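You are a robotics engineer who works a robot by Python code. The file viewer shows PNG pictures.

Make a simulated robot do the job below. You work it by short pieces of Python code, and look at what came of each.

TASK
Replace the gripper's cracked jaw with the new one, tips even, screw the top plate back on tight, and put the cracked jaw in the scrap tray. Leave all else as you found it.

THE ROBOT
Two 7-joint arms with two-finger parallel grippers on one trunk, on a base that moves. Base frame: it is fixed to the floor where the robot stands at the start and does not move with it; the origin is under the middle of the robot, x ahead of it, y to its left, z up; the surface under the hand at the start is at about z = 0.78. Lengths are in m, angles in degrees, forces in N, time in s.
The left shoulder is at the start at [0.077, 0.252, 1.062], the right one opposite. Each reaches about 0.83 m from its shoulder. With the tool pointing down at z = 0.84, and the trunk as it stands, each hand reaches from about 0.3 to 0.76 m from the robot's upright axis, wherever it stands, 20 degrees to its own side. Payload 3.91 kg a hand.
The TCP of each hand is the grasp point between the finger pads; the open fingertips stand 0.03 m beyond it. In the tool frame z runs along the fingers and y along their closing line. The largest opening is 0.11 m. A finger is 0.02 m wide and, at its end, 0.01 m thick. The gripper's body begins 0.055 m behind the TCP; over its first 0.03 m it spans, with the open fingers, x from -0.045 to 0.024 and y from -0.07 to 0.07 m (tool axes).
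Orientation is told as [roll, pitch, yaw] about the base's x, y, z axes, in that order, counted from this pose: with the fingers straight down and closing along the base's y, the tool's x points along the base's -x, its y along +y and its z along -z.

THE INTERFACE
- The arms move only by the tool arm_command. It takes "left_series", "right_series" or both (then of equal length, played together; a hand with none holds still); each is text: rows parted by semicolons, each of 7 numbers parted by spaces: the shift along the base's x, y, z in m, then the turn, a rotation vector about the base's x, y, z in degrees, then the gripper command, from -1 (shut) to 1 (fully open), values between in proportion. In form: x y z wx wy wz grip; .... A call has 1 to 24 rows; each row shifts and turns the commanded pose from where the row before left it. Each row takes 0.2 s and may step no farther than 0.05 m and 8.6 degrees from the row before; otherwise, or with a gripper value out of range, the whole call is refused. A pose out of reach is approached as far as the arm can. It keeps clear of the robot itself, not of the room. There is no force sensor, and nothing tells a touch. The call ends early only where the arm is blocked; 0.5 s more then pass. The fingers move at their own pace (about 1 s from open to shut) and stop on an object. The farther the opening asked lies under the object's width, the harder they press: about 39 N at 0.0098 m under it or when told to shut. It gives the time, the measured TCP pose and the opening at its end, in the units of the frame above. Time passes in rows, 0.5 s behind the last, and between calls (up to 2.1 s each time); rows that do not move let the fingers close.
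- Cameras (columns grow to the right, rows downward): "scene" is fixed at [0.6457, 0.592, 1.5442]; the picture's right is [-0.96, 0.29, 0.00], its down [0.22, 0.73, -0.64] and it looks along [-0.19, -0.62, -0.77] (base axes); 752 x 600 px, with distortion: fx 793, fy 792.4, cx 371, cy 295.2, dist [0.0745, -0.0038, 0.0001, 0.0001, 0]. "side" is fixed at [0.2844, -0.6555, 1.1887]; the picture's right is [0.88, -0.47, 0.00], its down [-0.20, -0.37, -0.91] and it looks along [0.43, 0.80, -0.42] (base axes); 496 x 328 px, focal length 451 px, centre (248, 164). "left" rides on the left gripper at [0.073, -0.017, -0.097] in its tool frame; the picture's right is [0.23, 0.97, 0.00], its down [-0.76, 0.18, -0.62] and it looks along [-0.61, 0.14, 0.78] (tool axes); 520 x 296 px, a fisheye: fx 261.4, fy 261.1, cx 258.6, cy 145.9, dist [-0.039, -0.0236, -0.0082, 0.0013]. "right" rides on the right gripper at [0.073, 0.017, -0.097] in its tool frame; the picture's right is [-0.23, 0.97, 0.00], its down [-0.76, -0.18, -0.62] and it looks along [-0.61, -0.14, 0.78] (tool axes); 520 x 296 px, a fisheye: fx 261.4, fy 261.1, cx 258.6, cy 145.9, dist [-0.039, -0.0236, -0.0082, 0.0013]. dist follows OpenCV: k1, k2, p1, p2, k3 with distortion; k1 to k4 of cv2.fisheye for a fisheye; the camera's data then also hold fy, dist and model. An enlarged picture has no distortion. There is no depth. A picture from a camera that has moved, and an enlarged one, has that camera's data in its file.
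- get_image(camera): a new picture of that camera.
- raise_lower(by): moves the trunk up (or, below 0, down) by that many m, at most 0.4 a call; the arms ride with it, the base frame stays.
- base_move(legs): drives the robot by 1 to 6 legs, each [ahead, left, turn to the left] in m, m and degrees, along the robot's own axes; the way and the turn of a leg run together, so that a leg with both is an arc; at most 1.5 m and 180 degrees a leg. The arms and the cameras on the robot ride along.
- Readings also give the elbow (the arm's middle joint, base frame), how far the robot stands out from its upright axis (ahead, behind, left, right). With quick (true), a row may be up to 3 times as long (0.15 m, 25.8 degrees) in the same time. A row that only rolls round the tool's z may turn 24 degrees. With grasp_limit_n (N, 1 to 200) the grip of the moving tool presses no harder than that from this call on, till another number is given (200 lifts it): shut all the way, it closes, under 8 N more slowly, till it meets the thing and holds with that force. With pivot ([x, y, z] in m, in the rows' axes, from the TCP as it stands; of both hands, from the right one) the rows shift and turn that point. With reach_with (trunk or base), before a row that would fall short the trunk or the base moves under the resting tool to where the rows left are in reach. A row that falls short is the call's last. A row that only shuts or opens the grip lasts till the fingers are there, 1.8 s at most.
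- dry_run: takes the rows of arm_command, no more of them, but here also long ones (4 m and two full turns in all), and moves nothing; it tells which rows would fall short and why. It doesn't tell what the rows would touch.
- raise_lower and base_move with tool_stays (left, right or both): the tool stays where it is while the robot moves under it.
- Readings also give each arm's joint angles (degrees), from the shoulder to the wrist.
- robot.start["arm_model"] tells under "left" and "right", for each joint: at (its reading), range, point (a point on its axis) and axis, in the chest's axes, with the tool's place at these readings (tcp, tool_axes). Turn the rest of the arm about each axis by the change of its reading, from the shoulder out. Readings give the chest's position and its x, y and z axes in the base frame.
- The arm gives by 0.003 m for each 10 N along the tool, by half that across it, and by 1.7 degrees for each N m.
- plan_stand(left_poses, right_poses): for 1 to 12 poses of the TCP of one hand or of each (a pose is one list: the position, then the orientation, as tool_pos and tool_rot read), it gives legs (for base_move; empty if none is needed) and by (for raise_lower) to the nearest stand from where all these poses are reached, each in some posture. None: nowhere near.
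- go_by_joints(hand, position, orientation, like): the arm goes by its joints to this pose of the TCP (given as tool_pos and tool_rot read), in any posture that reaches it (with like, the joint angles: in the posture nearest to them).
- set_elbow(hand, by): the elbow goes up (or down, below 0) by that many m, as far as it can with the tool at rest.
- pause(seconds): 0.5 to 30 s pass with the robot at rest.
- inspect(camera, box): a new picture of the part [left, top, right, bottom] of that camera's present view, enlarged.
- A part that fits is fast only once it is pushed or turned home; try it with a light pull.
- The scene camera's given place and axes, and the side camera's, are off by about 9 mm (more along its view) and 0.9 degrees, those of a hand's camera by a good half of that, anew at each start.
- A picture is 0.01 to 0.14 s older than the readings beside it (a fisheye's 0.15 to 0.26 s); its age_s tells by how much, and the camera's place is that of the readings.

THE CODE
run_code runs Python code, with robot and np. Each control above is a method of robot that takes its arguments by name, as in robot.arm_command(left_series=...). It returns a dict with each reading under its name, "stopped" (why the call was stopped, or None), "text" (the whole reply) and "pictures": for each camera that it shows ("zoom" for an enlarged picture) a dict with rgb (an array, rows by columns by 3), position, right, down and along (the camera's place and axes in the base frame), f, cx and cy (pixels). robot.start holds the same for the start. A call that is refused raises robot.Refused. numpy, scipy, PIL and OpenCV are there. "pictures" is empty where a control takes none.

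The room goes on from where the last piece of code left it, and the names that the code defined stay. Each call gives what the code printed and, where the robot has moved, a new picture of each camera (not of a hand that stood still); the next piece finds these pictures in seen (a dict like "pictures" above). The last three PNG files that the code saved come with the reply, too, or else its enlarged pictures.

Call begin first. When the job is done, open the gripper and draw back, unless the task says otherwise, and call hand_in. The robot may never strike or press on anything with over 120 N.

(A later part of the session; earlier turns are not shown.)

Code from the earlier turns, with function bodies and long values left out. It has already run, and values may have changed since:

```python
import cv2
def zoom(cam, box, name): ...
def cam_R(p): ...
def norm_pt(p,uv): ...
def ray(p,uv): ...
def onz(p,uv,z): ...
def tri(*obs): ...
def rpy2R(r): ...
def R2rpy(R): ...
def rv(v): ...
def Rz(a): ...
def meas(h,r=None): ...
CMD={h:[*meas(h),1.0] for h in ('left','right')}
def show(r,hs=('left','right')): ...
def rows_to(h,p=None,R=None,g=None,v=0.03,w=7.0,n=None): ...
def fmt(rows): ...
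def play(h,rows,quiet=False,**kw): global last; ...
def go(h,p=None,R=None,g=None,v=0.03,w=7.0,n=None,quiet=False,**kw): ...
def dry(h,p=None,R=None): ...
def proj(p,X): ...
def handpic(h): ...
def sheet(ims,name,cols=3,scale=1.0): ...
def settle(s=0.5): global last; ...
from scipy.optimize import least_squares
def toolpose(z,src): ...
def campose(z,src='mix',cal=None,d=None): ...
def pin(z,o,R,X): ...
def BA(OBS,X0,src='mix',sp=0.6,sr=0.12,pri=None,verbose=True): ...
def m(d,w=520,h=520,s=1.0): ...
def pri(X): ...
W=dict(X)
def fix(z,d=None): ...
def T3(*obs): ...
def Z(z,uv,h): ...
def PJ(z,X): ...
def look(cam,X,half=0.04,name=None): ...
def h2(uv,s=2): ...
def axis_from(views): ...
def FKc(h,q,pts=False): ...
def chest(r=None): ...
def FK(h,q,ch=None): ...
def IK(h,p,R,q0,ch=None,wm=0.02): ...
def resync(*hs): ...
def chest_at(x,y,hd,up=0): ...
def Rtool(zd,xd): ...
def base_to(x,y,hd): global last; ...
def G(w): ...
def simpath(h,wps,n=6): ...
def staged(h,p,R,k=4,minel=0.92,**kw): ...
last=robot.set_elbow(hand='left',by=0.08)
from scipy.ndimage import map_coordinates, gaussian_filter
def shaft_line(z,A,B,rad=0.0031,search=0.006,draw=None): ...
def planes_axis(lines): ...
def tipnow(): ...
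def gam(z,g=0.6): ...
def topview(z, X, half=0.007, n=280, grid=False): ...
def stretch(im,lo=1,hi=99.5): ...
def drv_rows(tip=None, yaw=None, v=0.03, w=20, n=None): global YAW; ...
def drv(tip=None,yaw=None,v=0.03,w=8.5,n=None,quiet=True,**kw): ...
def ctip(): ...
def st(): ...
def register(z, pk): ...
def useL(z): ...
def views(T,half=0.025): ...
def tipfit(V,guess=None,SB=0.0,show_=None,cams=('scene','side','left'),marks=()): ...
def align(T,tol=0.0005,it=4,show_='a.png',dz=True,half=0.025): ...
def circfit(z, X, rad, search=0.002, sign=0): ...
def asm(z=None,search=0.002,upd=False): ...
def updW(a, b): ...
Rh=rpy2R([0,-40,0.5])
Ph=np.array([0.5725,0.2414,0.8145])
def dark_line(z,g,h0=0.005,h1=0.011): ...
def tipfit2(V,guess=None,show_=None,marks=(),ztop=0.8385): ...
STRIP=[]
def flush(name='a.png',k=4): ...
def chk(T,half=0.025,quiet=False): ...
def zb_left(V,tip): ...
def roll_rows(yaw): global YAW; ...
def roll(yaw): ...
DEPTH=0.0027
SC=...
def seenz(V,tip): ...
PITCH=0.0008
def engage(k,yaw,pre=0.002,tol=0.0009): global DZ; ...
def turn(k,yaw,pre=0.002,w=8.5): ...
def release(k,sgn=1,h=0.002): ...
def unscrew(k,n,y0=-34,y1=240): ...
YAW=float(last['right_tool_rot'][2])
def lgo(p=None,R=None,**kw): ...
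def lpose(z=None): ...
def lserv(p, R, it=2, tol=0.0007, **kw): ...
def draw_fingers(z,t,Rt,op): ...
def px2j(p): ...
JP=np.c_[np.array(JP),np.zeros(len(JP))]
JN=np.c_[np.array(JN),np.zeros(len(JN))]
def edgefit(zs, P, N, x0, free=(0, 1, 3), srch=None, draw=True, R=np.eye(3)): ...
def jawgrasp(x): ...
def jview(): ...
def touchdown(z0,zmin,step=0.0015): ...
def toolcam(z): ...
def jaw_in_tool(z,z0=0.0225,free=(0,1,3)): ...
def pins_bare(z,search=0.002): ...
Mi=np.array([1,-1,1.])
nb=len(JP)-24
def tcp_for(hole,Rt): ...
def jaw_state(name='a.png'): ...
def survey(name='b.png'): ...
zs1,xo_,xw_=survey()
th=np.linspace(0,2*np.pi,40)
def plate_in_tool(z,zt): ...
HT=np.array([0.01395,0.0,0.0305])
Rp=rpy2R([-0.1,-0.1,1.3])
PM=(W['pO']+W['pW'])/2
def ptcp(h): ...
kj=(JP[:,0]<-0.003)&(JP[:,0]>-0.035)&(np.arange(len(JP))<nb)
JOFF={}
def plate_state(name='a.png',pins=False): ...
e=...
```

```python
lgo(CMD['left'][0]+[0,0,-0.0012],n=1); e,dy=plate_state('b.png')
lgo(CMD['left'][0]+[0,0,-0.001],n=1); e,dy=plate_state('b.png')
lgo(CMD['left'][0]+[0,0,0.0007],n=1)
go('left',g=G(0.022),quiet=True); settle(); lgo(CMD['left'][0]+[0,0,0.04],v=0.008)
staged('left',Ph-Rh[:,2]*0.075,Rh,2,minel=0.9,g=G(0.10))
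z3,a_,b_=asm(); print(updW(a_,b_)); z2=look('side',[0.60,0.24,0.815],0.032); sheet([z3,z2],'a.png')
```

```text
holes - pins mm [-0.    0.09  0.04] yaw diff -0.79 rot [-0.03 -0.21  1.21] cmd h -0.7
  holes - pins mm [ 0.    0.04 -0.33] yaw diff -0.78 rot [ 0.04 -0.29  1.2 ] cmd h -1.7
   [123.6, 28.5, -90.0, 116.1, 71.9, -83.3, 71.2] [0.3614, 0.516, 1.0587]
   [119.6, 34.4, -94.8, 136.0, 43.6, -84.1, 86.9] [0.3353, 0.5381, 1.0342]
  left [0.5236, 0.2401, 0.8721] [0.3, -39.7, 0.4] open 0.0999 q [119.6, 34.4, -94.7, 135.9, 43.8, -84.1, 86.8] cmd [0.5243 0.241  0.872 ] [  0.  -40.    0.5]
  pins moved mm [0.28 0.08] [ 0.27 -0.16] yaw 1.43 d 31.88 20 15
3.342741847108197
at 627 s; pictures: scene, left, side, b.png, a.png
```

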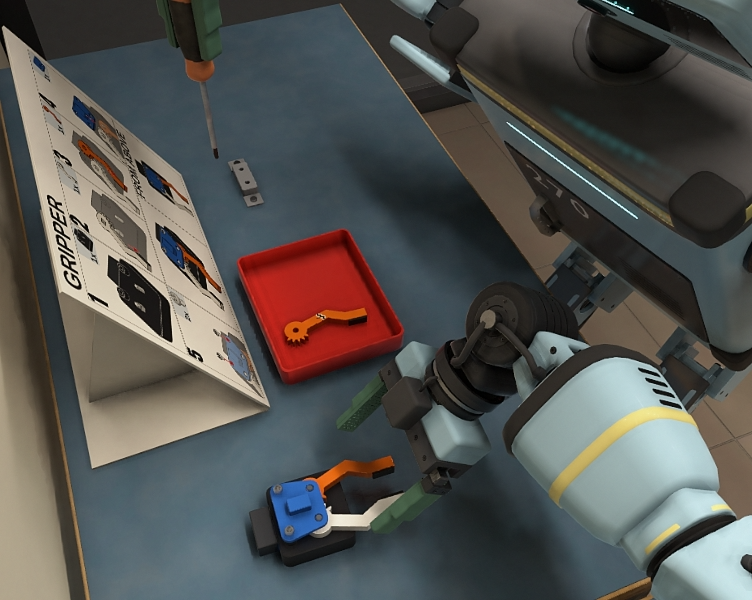

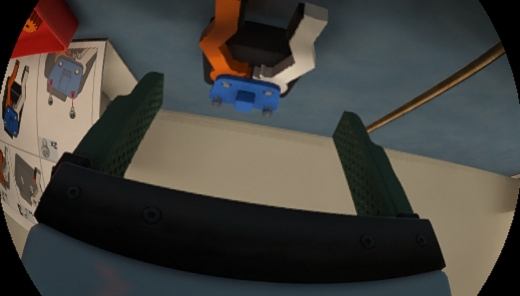

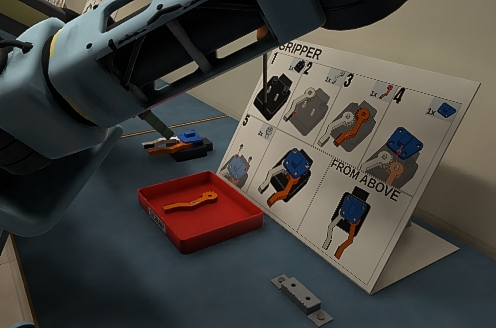

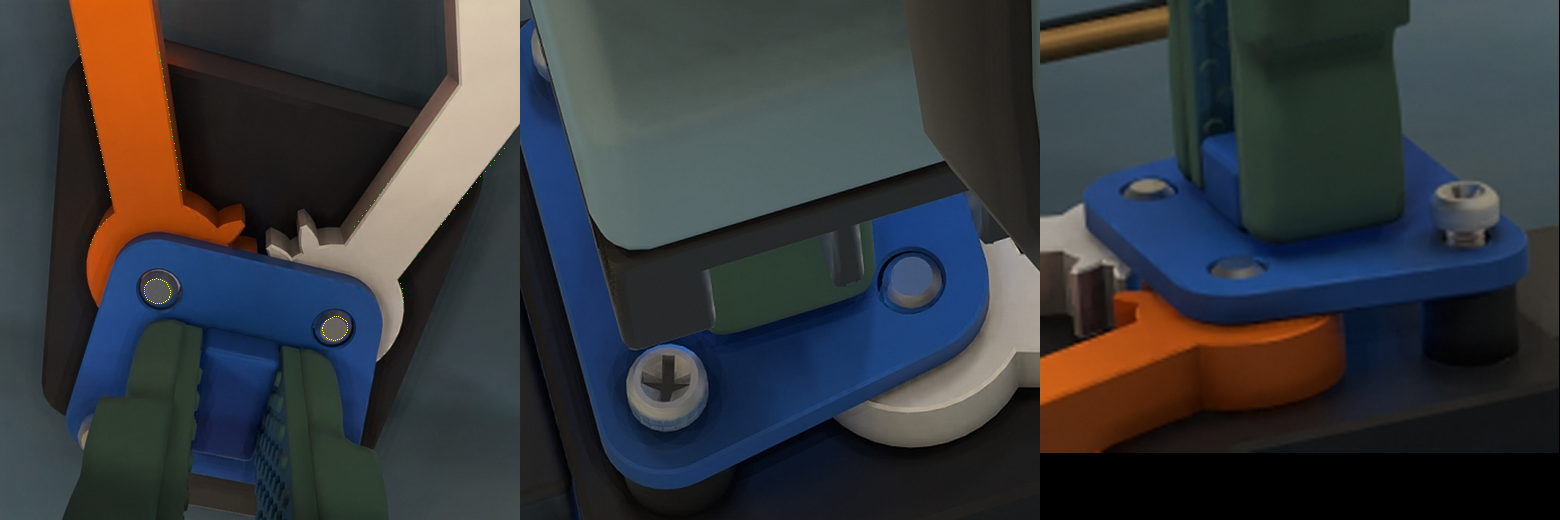

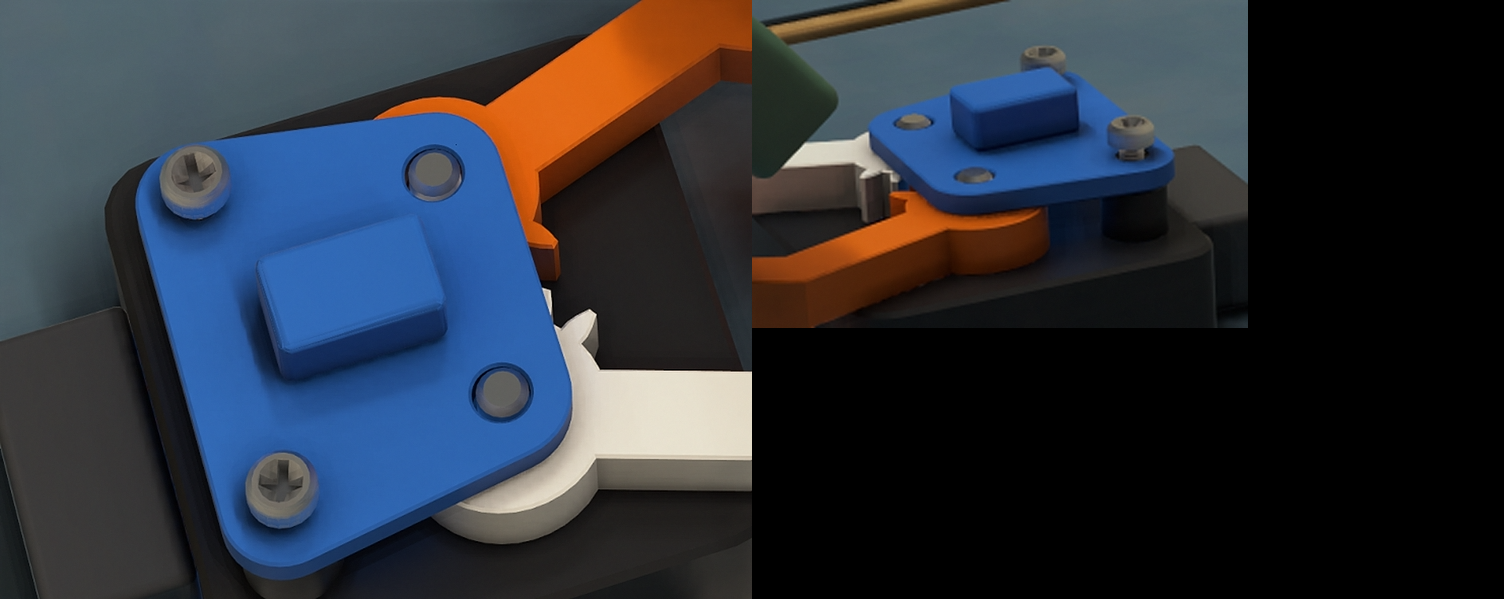

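```python
Rh=rpy2R([-0.2,-40.2,1.4]); Ph=np.array([0.5725,0.2394,0.8145])
lgo(Ph-Rh[:,2]*0.012,Rh,v=0.012); lgo(Ph,Rh,v=0.004); z,t,Rt=lpose(); print(t-Ph,R2rpy(Rt))
if np.linalg.norm((t-Ph)[1:])>0.001: lgo(CMD['left'][0]-0.7*(t-Ph),n=1); z,t,Rt=lpose(); print(t-Ph)
go('left',g=-1,grasp_limit_n=12,quiet=True); settle(1.0); go('left',g=-1,grasp_limit_n=200,n=3,quiet=True); settle(); show(last,('left',))
z3,a_,b_=asm(search=0.003); print(updW(a_,b_),W['sR'],W['sL'])
ZL0=look('left',(W['sR']+W['sL'])/2,0.04); im=ZL0['rgb'].copy()
for k in('pO','pW'): cv2.drawMarker(im,tuple(np.round(PJ(ZL0,W[k])).astype(int)),(255,0,0),cv2.MARKER_CROSS,5,1)
hd={}
for k in('sR','sL'):
    hd[k]=circfit(z3,np.r_[W[k][:2],0.8268],0.0029,0.0015)[0]; print(k,hd[k],(hd[k]-W[k])*1e3)
sheet([im],'a.png',scale=2); sheet([stretch(topview(z3,hd[k])) for k in('sR','sL')],'b.png',scale=1.5)
```

```text
[0.     0.001  0.0004] [  0.113  -40.1791   1.0316]
[0.     0.001  0.0004]
  left [0.5732, 0.2402, 0.8146] [0.1, -40.1, 0.9] open 0.0757 q [114.5, 30.9, -99.4, 124.0, 36.1, -76.2, 84.6] cmd [0.5725 0.2387 0.8142] [ -0.2 -40.2   1.4]
  pins moved mm [0.23 0.79] [0.22 0.58] yaw 1.38 d 31.85 21 14
3.2900330303938166 [0.62   0.2191 0.8237] [0.619  0.2632 0.8236]
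sR [0.62   0.2189 0.8268] [-0.0077 -0.2049  3.1097]
sL [0.6187 0.2622 0.8268] [-0.2864 -1.0083  3.1529]
at 636 s; pictures: scene, left, side, a.png, b.png
```

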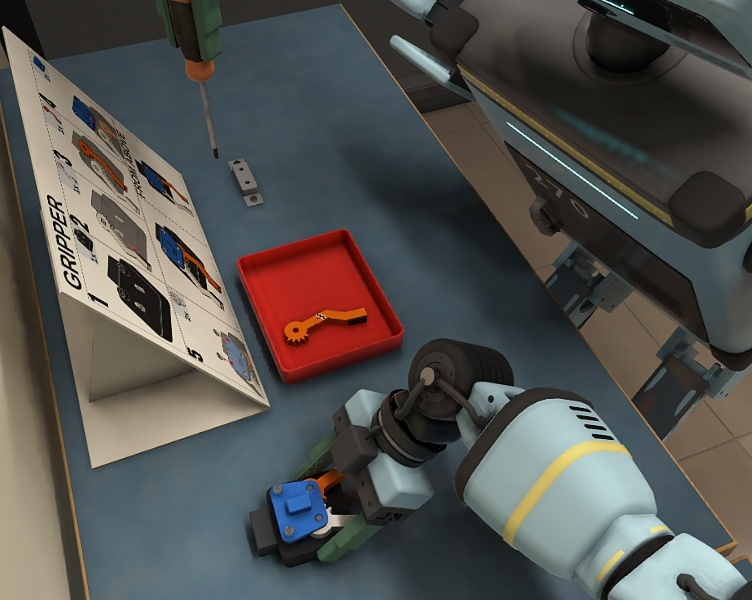

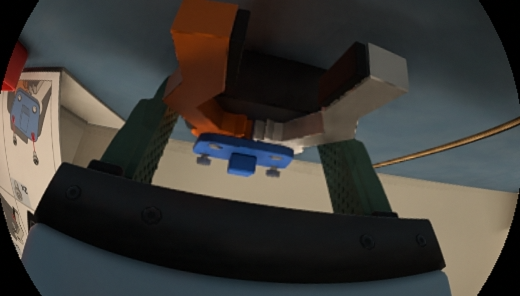

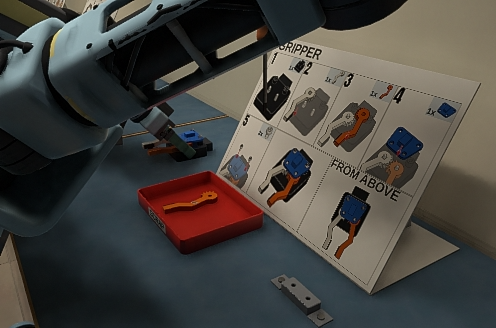

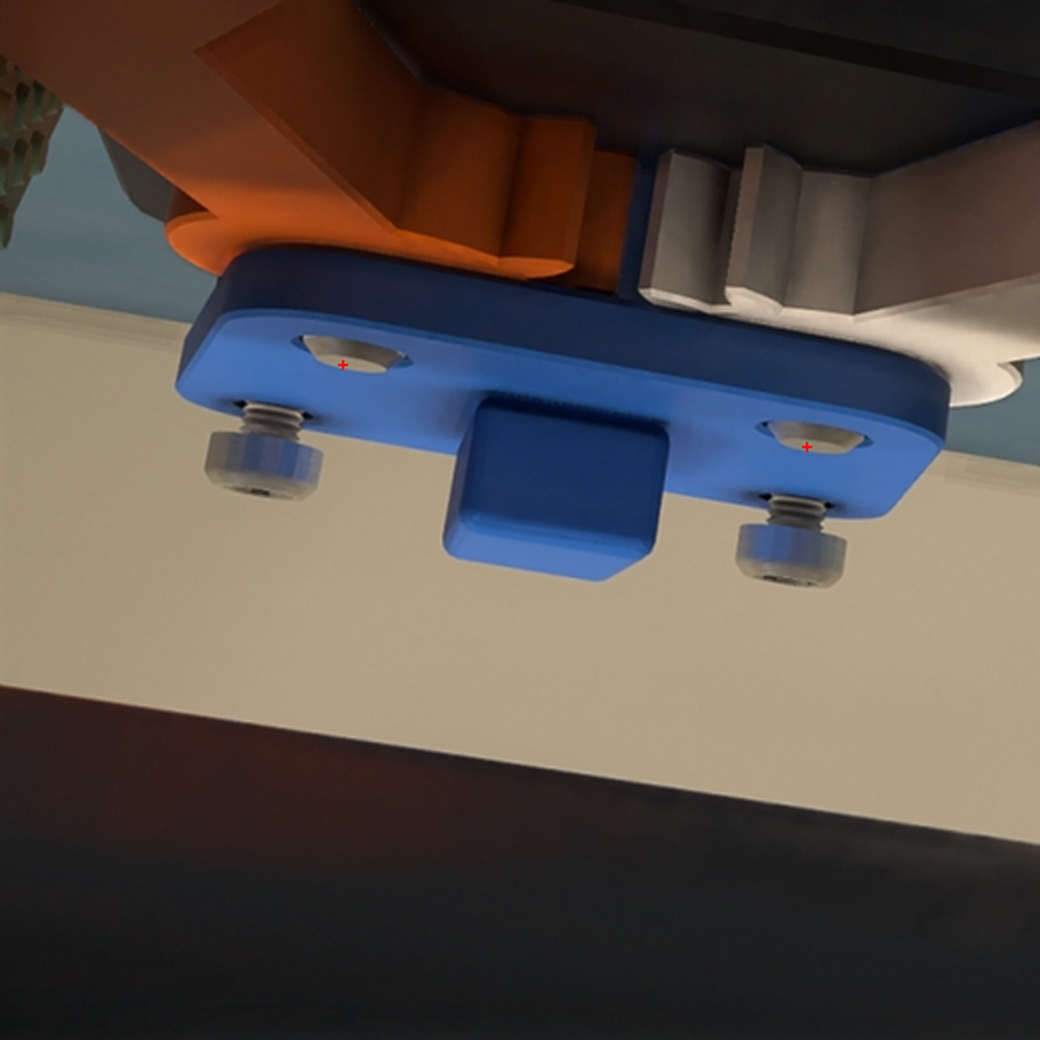

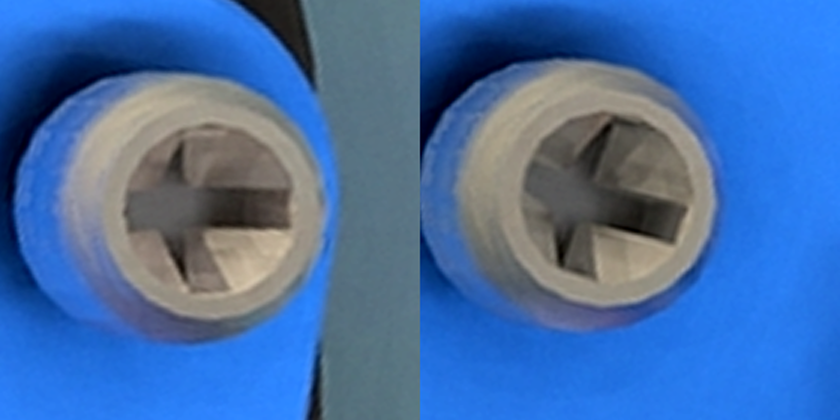

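```python
def register2(z,pts):
    zf=dict(fix(z)); R=cam_R(zf); o=zf['position'].copy()
    def f(x):
        q=dict(zf); q['position']=o+R[:,0]*x[0]+R[:,1]*x[1]
        return np.concatenate([proj(q,P)-np.array(v) for P,v in pts])
    s=least_squares(f,[0,0],x_scale=1e-3); print('reg',s.x*1e3,s.fun.round(1))
    return dict(position=o+R[:,0]*s.x[0]+R[:,1]*s.x[1],right=zf['right'],down=zf['down'],along=zf['along'])
LREG=register2(ZL0,[(W['pO'],h2((348,366))),(W['pW'],h2((815,447))),(np.r_[W['sR'][:2],0.8268],h2((261,491))),(np.r_[W['sL'][:2],0.8268],h2((789,581)))])
drv([0.615,0.10,0.93],v=0.025); drv([0.62,0.2,0.89],v=0.02); roll(168.7); drv(np.r_[W['sR'][:2],0.85],v=0.012); settle(); st(); print(last['right_elbow'])
d=tipnow()-ctip(); print(d); CMD['right'][0]=CMD['right'][0]+0.7*d; DZ=0.0
SC['sR']=dict(seat=0.8268-DEPTH,off=np.zeros(2),turn=1440.)
SC['sL']=dict(seat=0.8268-DEPTH,off=np.zeros(2),turn=1440.)
z=engage('sR',168.7,pre=0.0012); print(); flush(k=1)
```

```text
reg [-0.4234 -0.0632] [ 0.9 -0.1 -1.   0.3 -0.   0.5  0.2 -0.7]
   cmd tip [0.62   0.2191 0.85  ] yaw 168.7 | meas tip [0.6203 0.2195 0.8491] [0.0, 0.1, 168.5] q [137.2, 4.8, -85.4, 72.4, 102.2, -99.7, -80.6] 0.0289
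[0.579, -0.0799, 1.1444]
[ 0.0003  0.0004 -0.0009]
  engage sR tries 0 err [-0.7  0.4] dz -1.0 seat vs expected mm -0.32 |
at 646 s; pictures: scene, right, side, a.png
```

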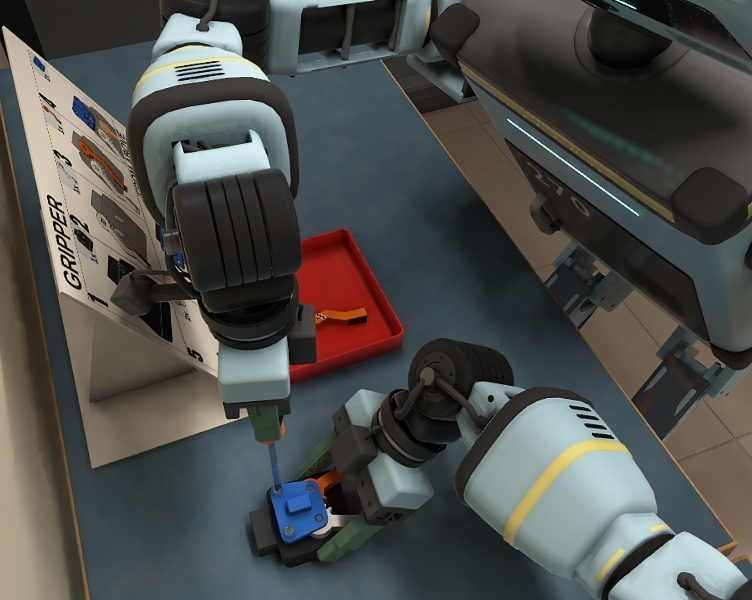

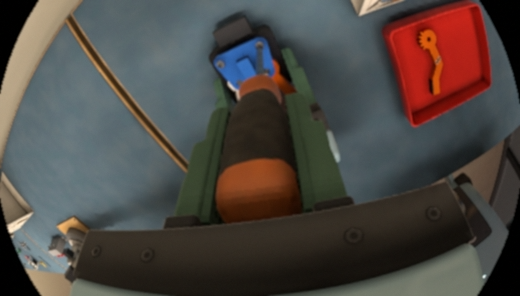

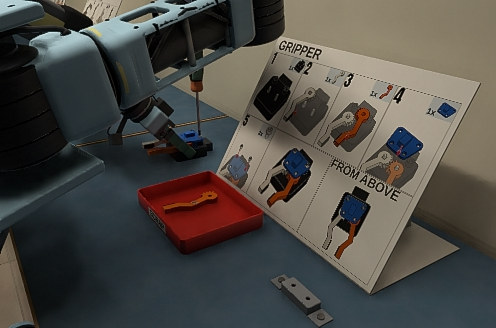

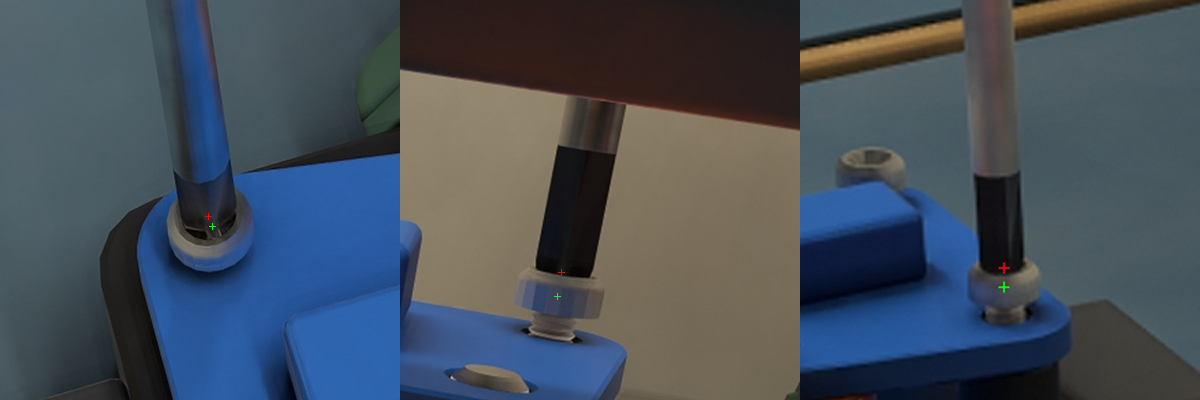

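```python
SC['sR']['seat']=z; ZFREE={'sR':z}
turn('sR',70,pre=0.002,w=6); turn('sR',-40,pre=0.002); flush(k=2)
```

```text
turned 1345 rise -0.27 height 2.52 xy [-0.5 -0.3] rot [-0.3, -0.1, 69.7] q7 18.2
turned 1239 rise -0.22 height 2.3 xy [-0.6 -0.2] rot [-0.1, 0.0, -40.3] q7 124.8
at 654 s; pictures: scene, right, side, a.png
```

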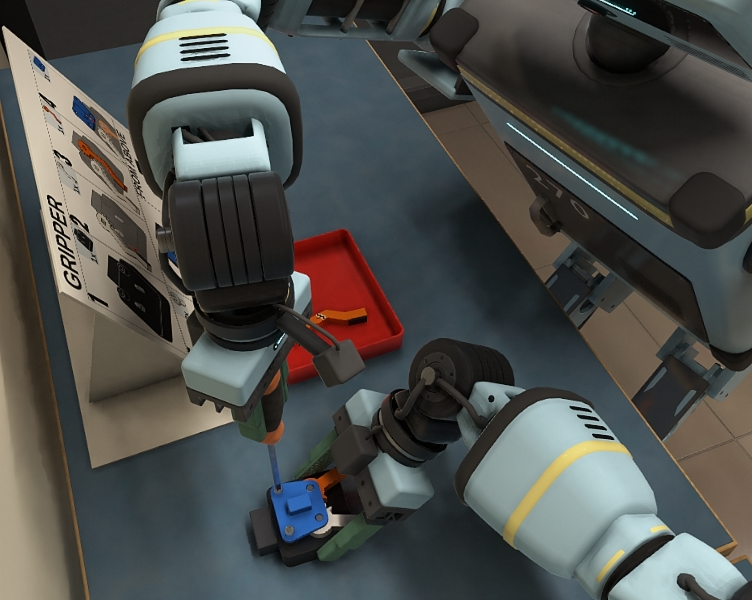

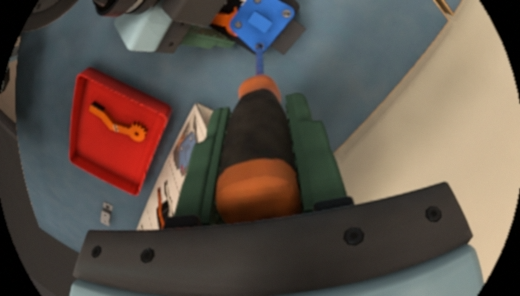

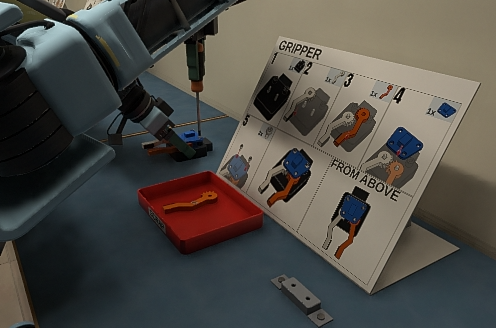

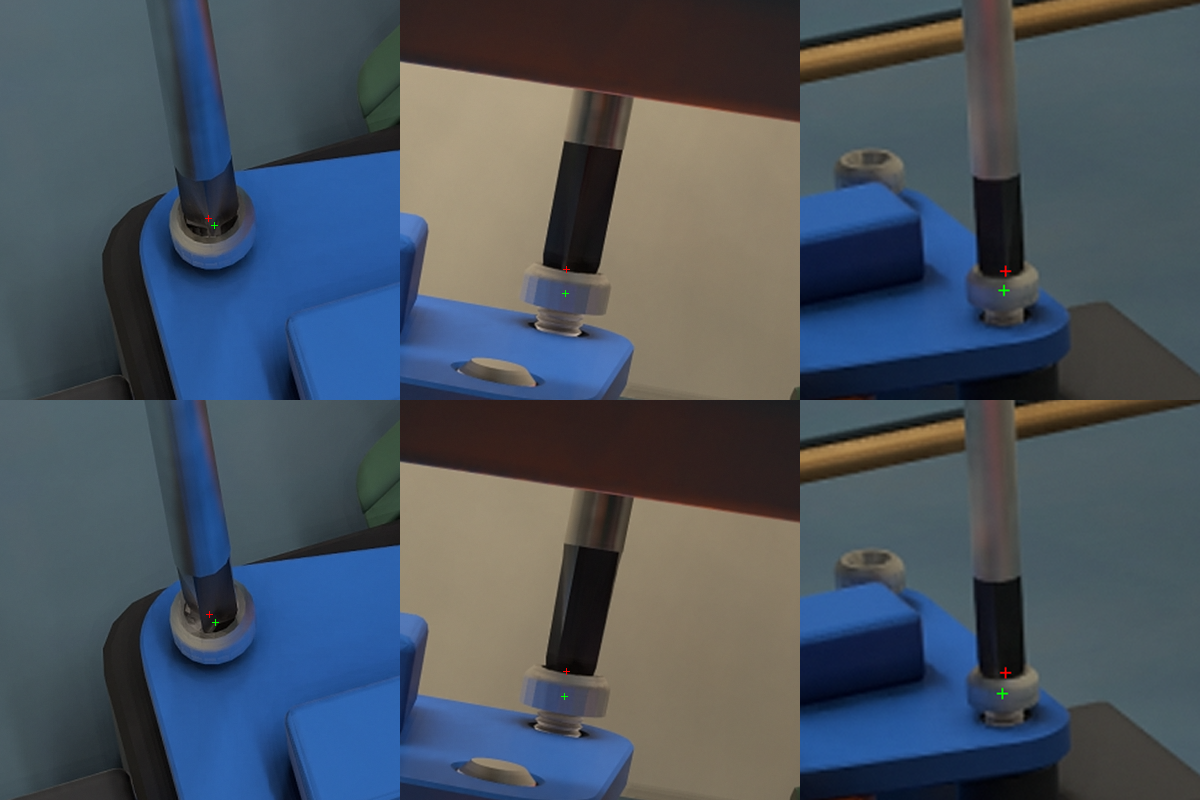

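```python
def screw_in(k,n,y0=234,y1=-40):
    for i in range(n):
        z=engage(k,y0)
        if abs(z-SC[k]['seat'])>0.0005: print('not seated'); return False
        r=turn(k,y1,pre=0.0025)
        if abs(r-PITCH*(y1-y0)/360)>0.00025: print('sink is off'); return False
        if release(k,-1): return False
    return True
release('sR',-1)
print(screw_in('sR',3)); flush(k=2)
```

```text
lifted 5.8 pix [18. 16. 19.] 
  engage sR tries 0 err [0.4 0.4] dz -2.2 seat vs expected mm 0.01 | turned 969 rise -0.56 height 1.74 xy [-0.6 -0.2] rot [0.1, 0.0, -40.4] q7 125.6
     lifted 6.0 pix [19. 16. 17.] 
  engage sR tries 1 err [-0.3 -0. ] dz -2.2 seat vs expected mm 0.08 | turned 699 rise -0.46 height 1.27 xy [-0.4 -0.2] rot [-0.3, 0.0, -40.4] q7 125.7
     lifted 6.2 pix [18. 16. 18.] 
  engage sR tries 0 err [0.5 0.2] dz -3.8 seat vs expected mm 0.04 | turned 429 rise -0.45 height 0.82 xy [-0.3 -0.3] rot [-0.3, -0.3, -39.8] q7 125.9
     lifted 7.4 pix [20. 19. 19.] 
True
at 708 s; pictures: scene, right, side, a.png
```

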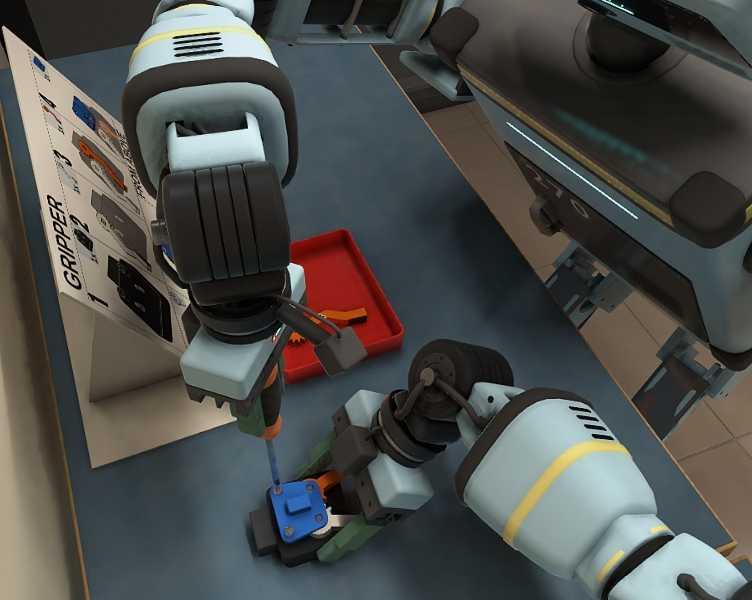

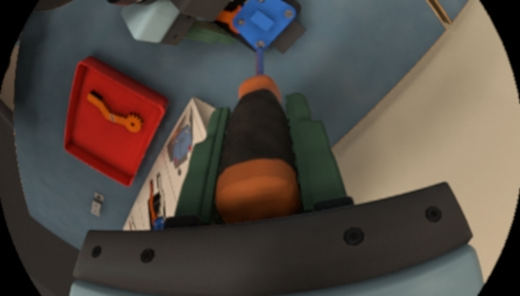

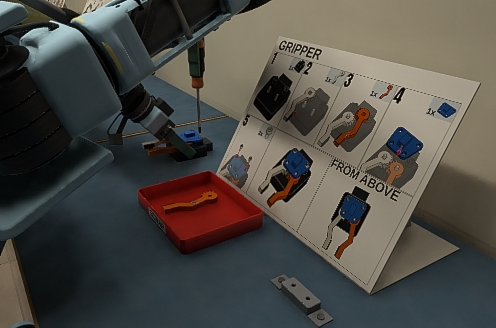

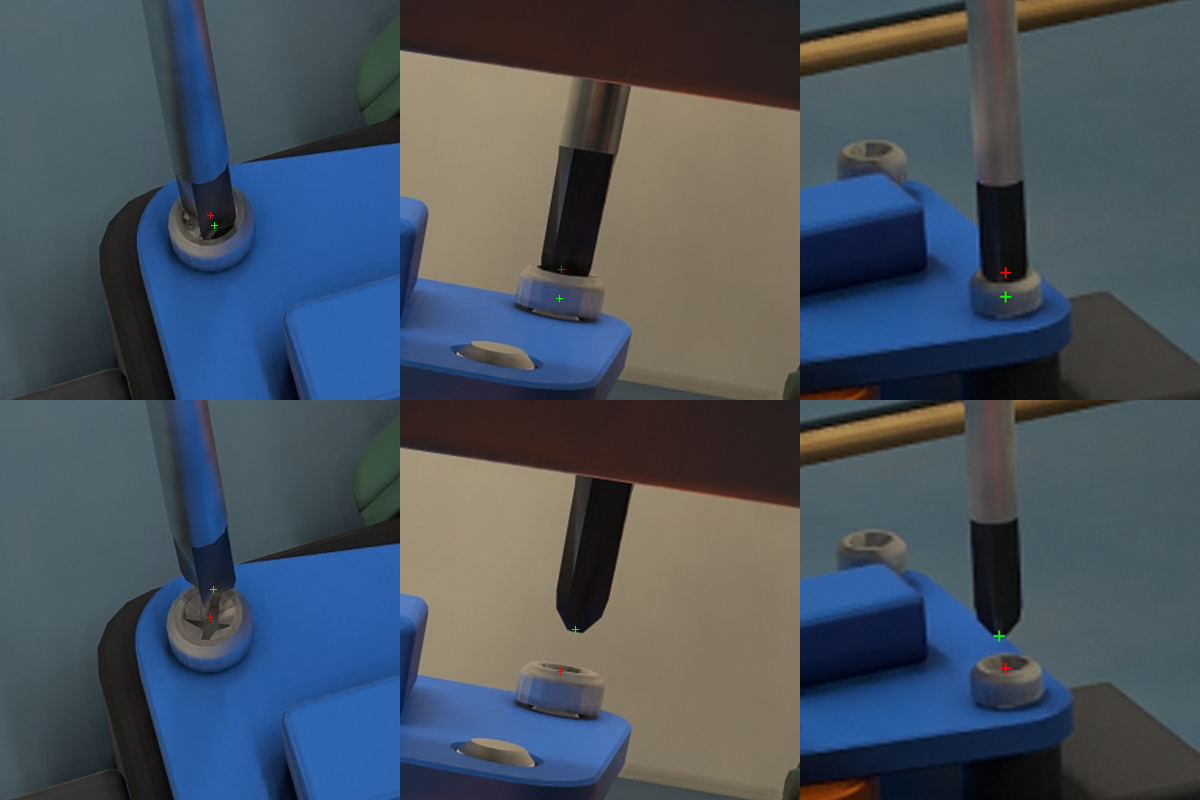

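```python
def fold():
    # take the measured height drift into the stored command
    global DZ
    CMD['right'][0]=CMD['right'][0]-[0,0,DZ]; DZ=0.0
drv(ctip()+[0,0,0.015],v=0.008); roll(100); drv([0.6195,0.242,0.85]); roll(244.7); drv(np.r_[W['sL'][:2],0.845]); settle(); st()
d=tipnow()-ctip(); print(d); CMD['right'][0]=CMD['right'][0]+d; DZ=0.0
SC['sL']['off']=np.zeros(2)
z=engage('sL',244.7,pre=0.0015); SC['sL']['seat']=z; ZFREE['sL']=z
assert abs(z-(0.8268-DEPTH))<0.0007
turn('sL',110,pre=0.0025,w=6); turn('sL',-40,pre=0.0025); flush(k=3)
```

```text
cmd tip [0.619  0.2632 0.845 ] yaw 244.7 | meas tip [0.6179 0.2612 0.8494] [-0.1, 0.0, -115.5] q [134.4, -3.7, -79.9, 60.8, 95.9, -103.7, -159.7] 0.0289
[-0.0011 -0.002   0.0044]
  engage sL tries 1 err [-0.2  0.4] dz -1.5 seat vs expected mm 0.25 | turned 1309 rise -0.34 height 3.07 xy [ 0.3 -0.4] rot [-0.5, 0.1, 110.2] q7 -24.5
turned 1163 rise -0.24 height 2.82 xy [ 0.1 -0.2] rot [0.3, 0.1, -40.0] q7 124.2
at 729 s; pictures: scene, right, side, a.png
```

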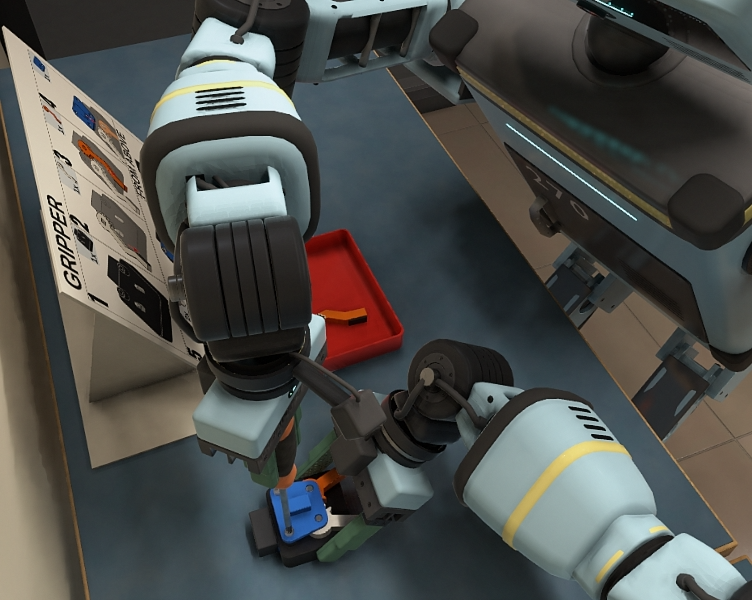

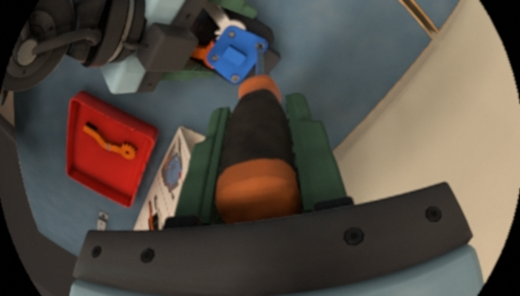

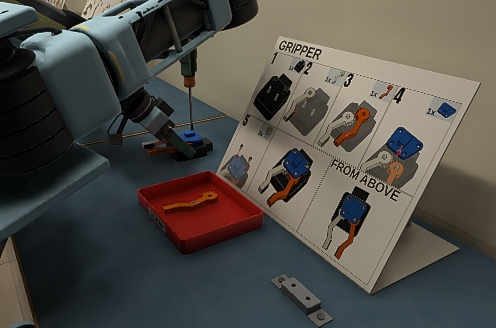

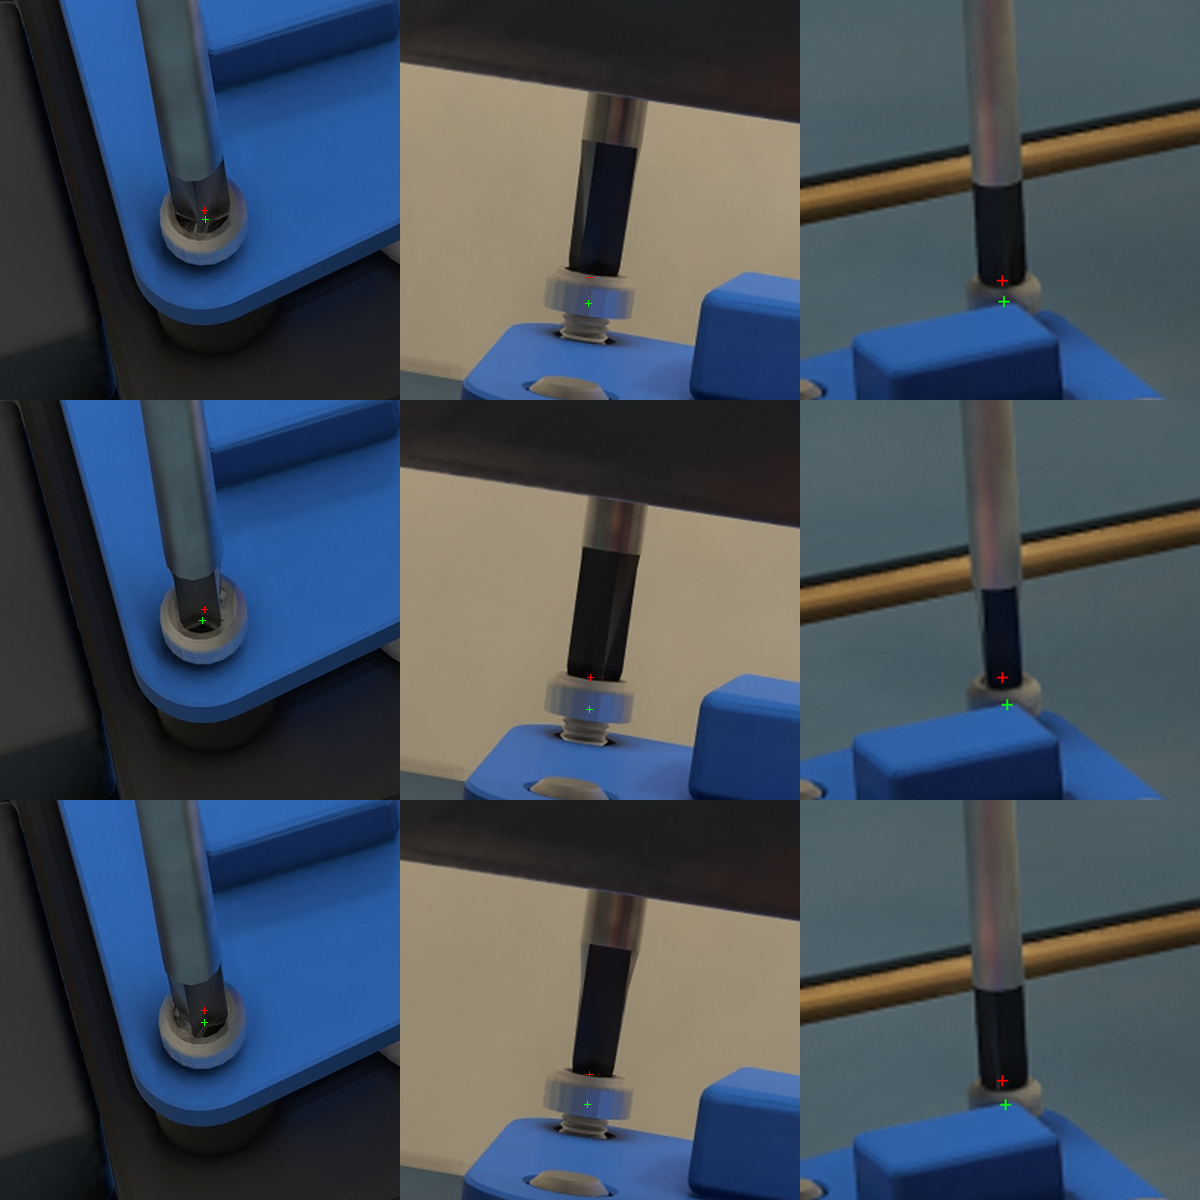

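```python
import inspect as _i
def engage(k,yaw,pre=0.002,tol=0.0009):
    global DZ
    s=SC[k]; top=s['seat']+DEPTH; T=np.r_[W[k][:2],top]
    if abs(yaw-YAW)>20: roll(yaw)
    drv(np.r_[T[:2]+s['off'],top+DZ+0.005],yaw=yaw,v=0.01); drv(np.r_[T[:2]+s['off'],top+DZ+0.002],n=1); settle()
    for i in range(4):
        V,tip=chk(T,quiet=True); e=T-tip
        if np.linalg.norm(e[:2])<tol or i==3: break
        assert np.linalg.norm(e[:2])<0.004,e
        drv(ctip()+[e[0]*0.7,e[1]*0.7,0],n=1); settle(); STRIP.pop()
    s['off']=0.5*s['off']+0.5*(ctip()[:2]+e[:2]-T[:2]); dz=ctip()[2]-tip[2]; DZ=0.15*DZ+0.85*dz
    drv(np.r_[ctip()[:2]+e[:2]*0.3,s['seat']+DZ-pre],v=0.002); settle(); STRIP.pop()
    V,tip=chk(T,quiet=True); z=seenz(V,tip)
    print('  engage',k,'tries',i,'err',(e[:2]*1e3).round(1),'dz',round(dz*1e3,1),'seat vs expected mm',round((z-s['seat'])*1e3,2),end=' | ')
    return z
release('sL',-1)
print(screw_in('sL',3)); flush(k=2)
```

```text
lifted 6.6 pix [12. 11. 17.] 
  engage sL tries 1 err [-0.4  0.1] dz -2.6 seat vs expected mm 0.07 | turned 893 rise -0.38 height 2.44 xy [-0.  -0.2] rot [-0.2, -0.3, -40.1] q7 124.7
     lifted 5.3 pix [19. 14. 18.] 
  engage sL tries 0 err [-0.6  0.6] dz -3.5 seat vs expected mm 0.1 | turned 623 rise -0.42 height 2.02 xy [-0.1 -0.2] rot [-0.2, 0.1, -40.1] q7 124.7
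     lifted 5.5 pix [13. 11. 13.] 
  engage sL tries 0 err [-0.4  0.7] dz -4.8 seat vs expected mm -0.04 | turned 353 rise -0.51 height 1.51 xy [-0.  -0.2] rot [-0.3, 0.2, -39.3] q7 124.4
     lifted 5.5 pix [14. 12. 15.] 
True
at 783 s; pictures: scene, right, side, a.png
```

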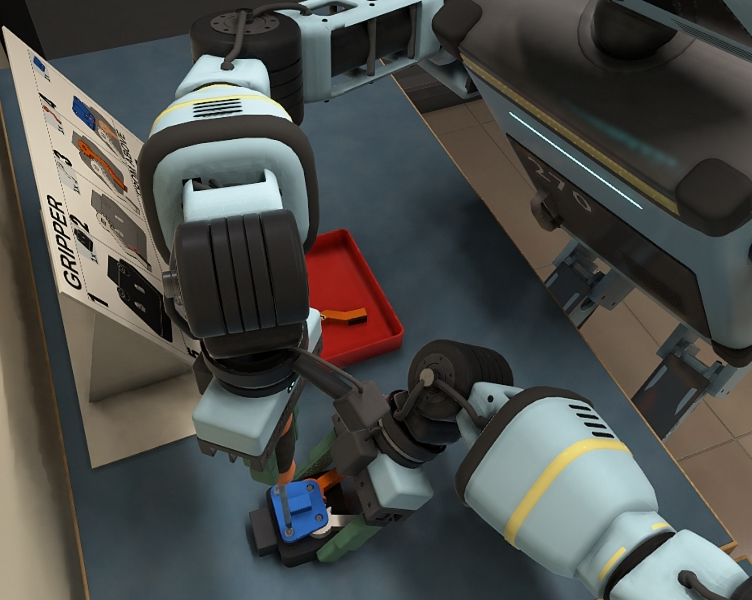

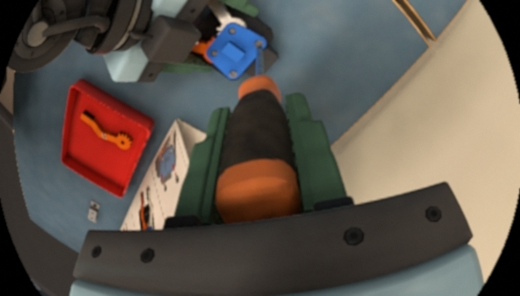

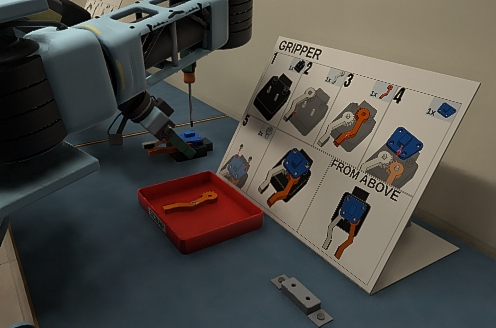

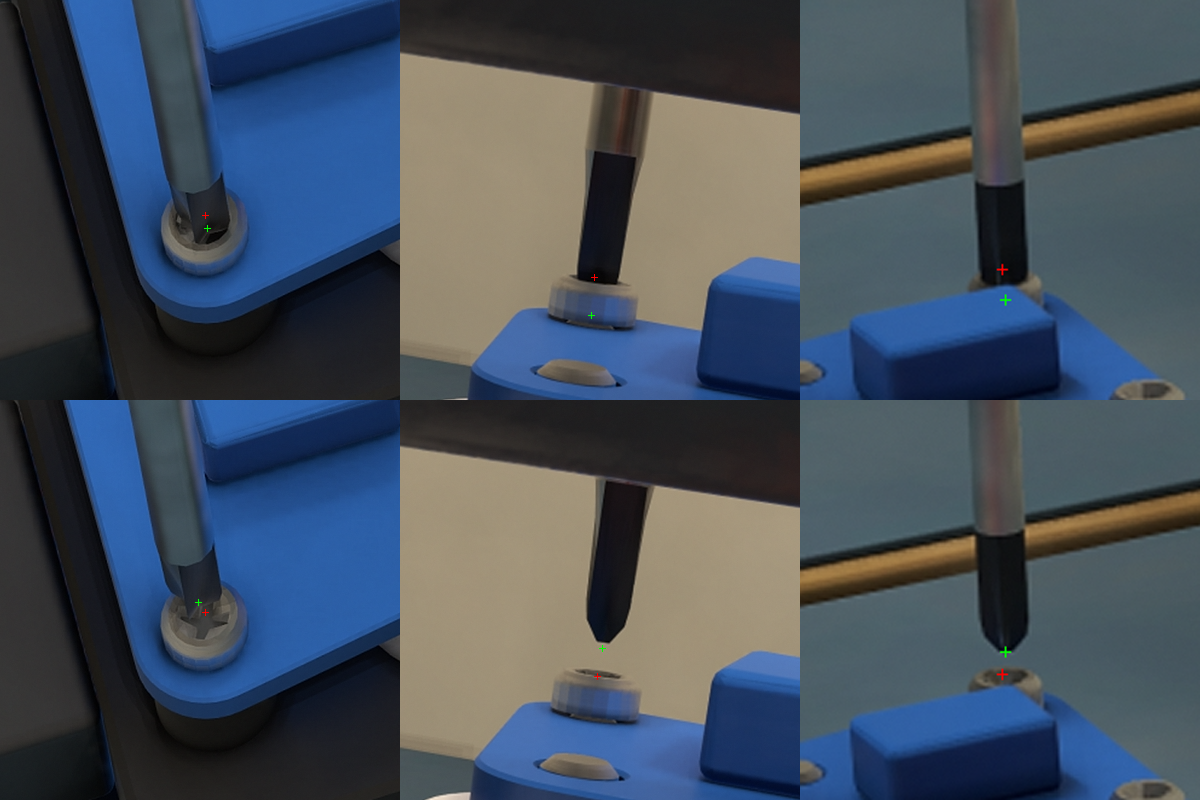

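```python
REFL=dict(ZL0); REFL.update(LREG); REFL['fixed']=True
def useL(z,verbose=False):
    q=dict(z); q.update(LREG); q['fixed']=True
    s=z['f']/REFL['f']; Hm=np.array([[s,0,z['cx']-REFL['cx']*s],[0,s,z['cy']-REFL['cy']*s]])
    ref=cv2.warpAffine(REFL['rgb'],Hm,(520,520),flags=cv2.INTER_CUBIC)
    def feat(im):
        f=im.astype(np.float32); b=(f[...,2]-f[...,0])/(f.sum(2)+30); return gaussian_filter(b,1.0).astype(np.float32)
    # the knob's outline against the wall, at about the depth of the screws
    c=PJ(q,(W['pO']+W['pW'])/2+[0.024,0,0.006]); u0=int(np.clip(c[0]-110,25,495)); u1=int(np.clip(c[0]+110,25,495)); v0=int(c[1]-45); v1=int(c[1]+45)
    A=feat(ref)[v0:v1,u0:u1]; B=feat(z['rgb'])[v0-24:v1+24,u0-24:u1+24]
    r=cv2.matchTemplate(B,A,cv2.TM_CCOEFF_NORMED); j,i=np.unravel_index(r.argmax(),r.shape)
    def sub(a,b,c): return 0.5*(a-c)/(a-2*b+c)
    du,dv=i-24.,j-24.
    if 0<i<48 and 0<j<48: du+=sub(r[j,i-1],r[j,i],r[j,i+1]); dv+=sub(r[j-1,i],r[j,i],r[j+1,i])
    q['shift']=(du,dv,r.max()); 
    if verbose: print('shift px',q['shift'],'px/mm',z['f']/170)
    q['cx']+=du; q['cy']+=dv; return q
for k in('sL','sR'): useL(look('left',W[k]+[0,0,0.01],0.025),True)
zl=look('left',(W['sR']+W['sL'])/2,0.04); z3,a_,b_=asm(); zd=look('side',[0.595,0.235,0.805],0.04)
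show(last,('left',))
sheet([ZL0['rgb'][::-1,::-1],zl['rgb'][::-1,::-1],zd],'a.png')
```

```text
shift px (np.float64(-2.0363002717494965), np.float64(9.66813525557518), np.float32(0.99568874)) px/mm 9.492941176470588
shift px (np.float64(-3.346966326236725), np.float64(8.43635407090187), np.float32(0.99897385)) px/mm 8.91764705882353
  pins moved mm [0.39 0.06] [1.53 1.21] yaw -0.71 d 33.2 16 11
  left [0.5731, 0.2395, 0.8143] [0.0, -40.1, 1.1] open 0.0757 q [112.9, 30.8, -100.3, 122.9, 34.7, -75.0, 84.9] cmd [0.5725 0.2387 0.8142] [ -0.2 -40.2   1.4]
at 783 s; pictures: a.png
```

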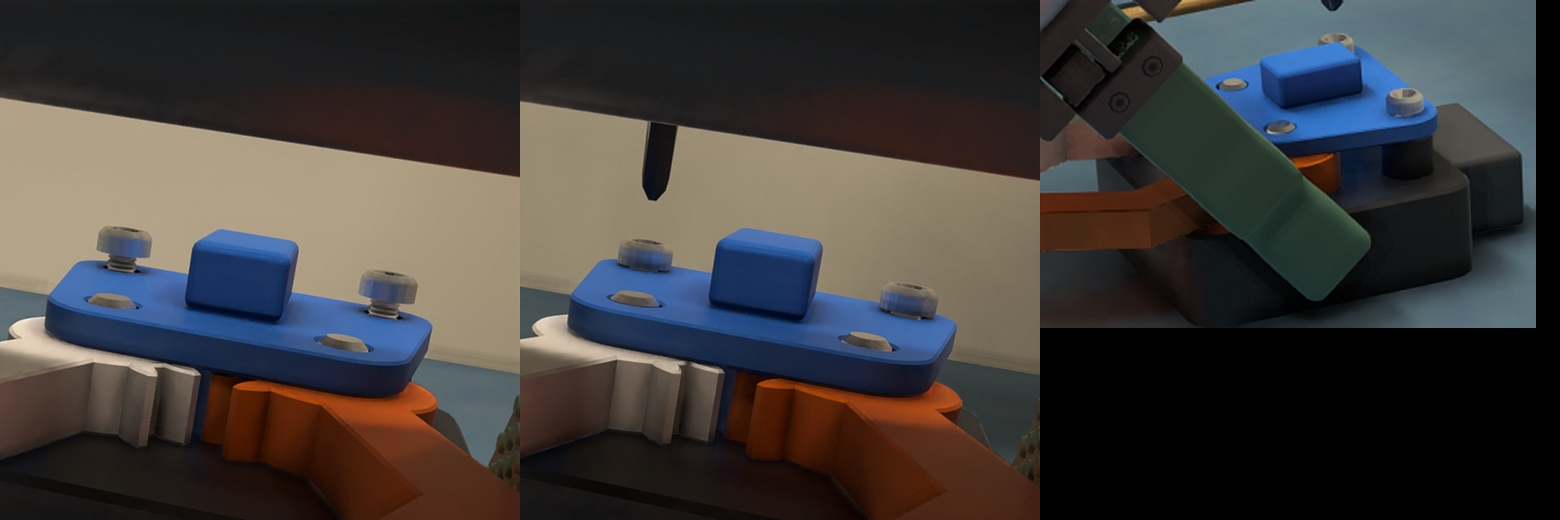

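```python
SC['sL']['seat']-=0.001; SC['sR']['seat']-=0.0004
z=engage('sL',234); print('height',round((z+DEPTH-W['sL'][2])*1e3,2)); SC['sL']['seat']=z
for y in(140,50,0,-40):
    r=turn('sL',y,pre=0.0035,w=6)
    if y!=140: SC['sL']['turn']-=4
    if r>0.0001: print('rode up'); break
flush(k=3)
```

```text
engage sL tries 0 err [-0.5 -0.4] dz -6.5 seat vs expected mm 0.05 | height 0.56
turned 263 rise -0.25 height 0.31 xy [0.9 0. ] rot [-0.2, 0.2, 140.7] q7 -54.8
turned 177 rise -0.12 height 0.2 xy [-0.2 -0.2] rot [-0.5, 0.1, 50.6] q7 34.7
turned 127 rise -0.21 height -0.01 xy [ 0.1 -0.2] rot [-0.1, 0.1, 0.3] q7 85.0
turned 87 rise -0.14 height -0.16 xy [ 0.  -0.3] rot [-0.1, 0.0, -39.5] q7 124.9
at 803 s; pictures: scene, right, side, a.png
```

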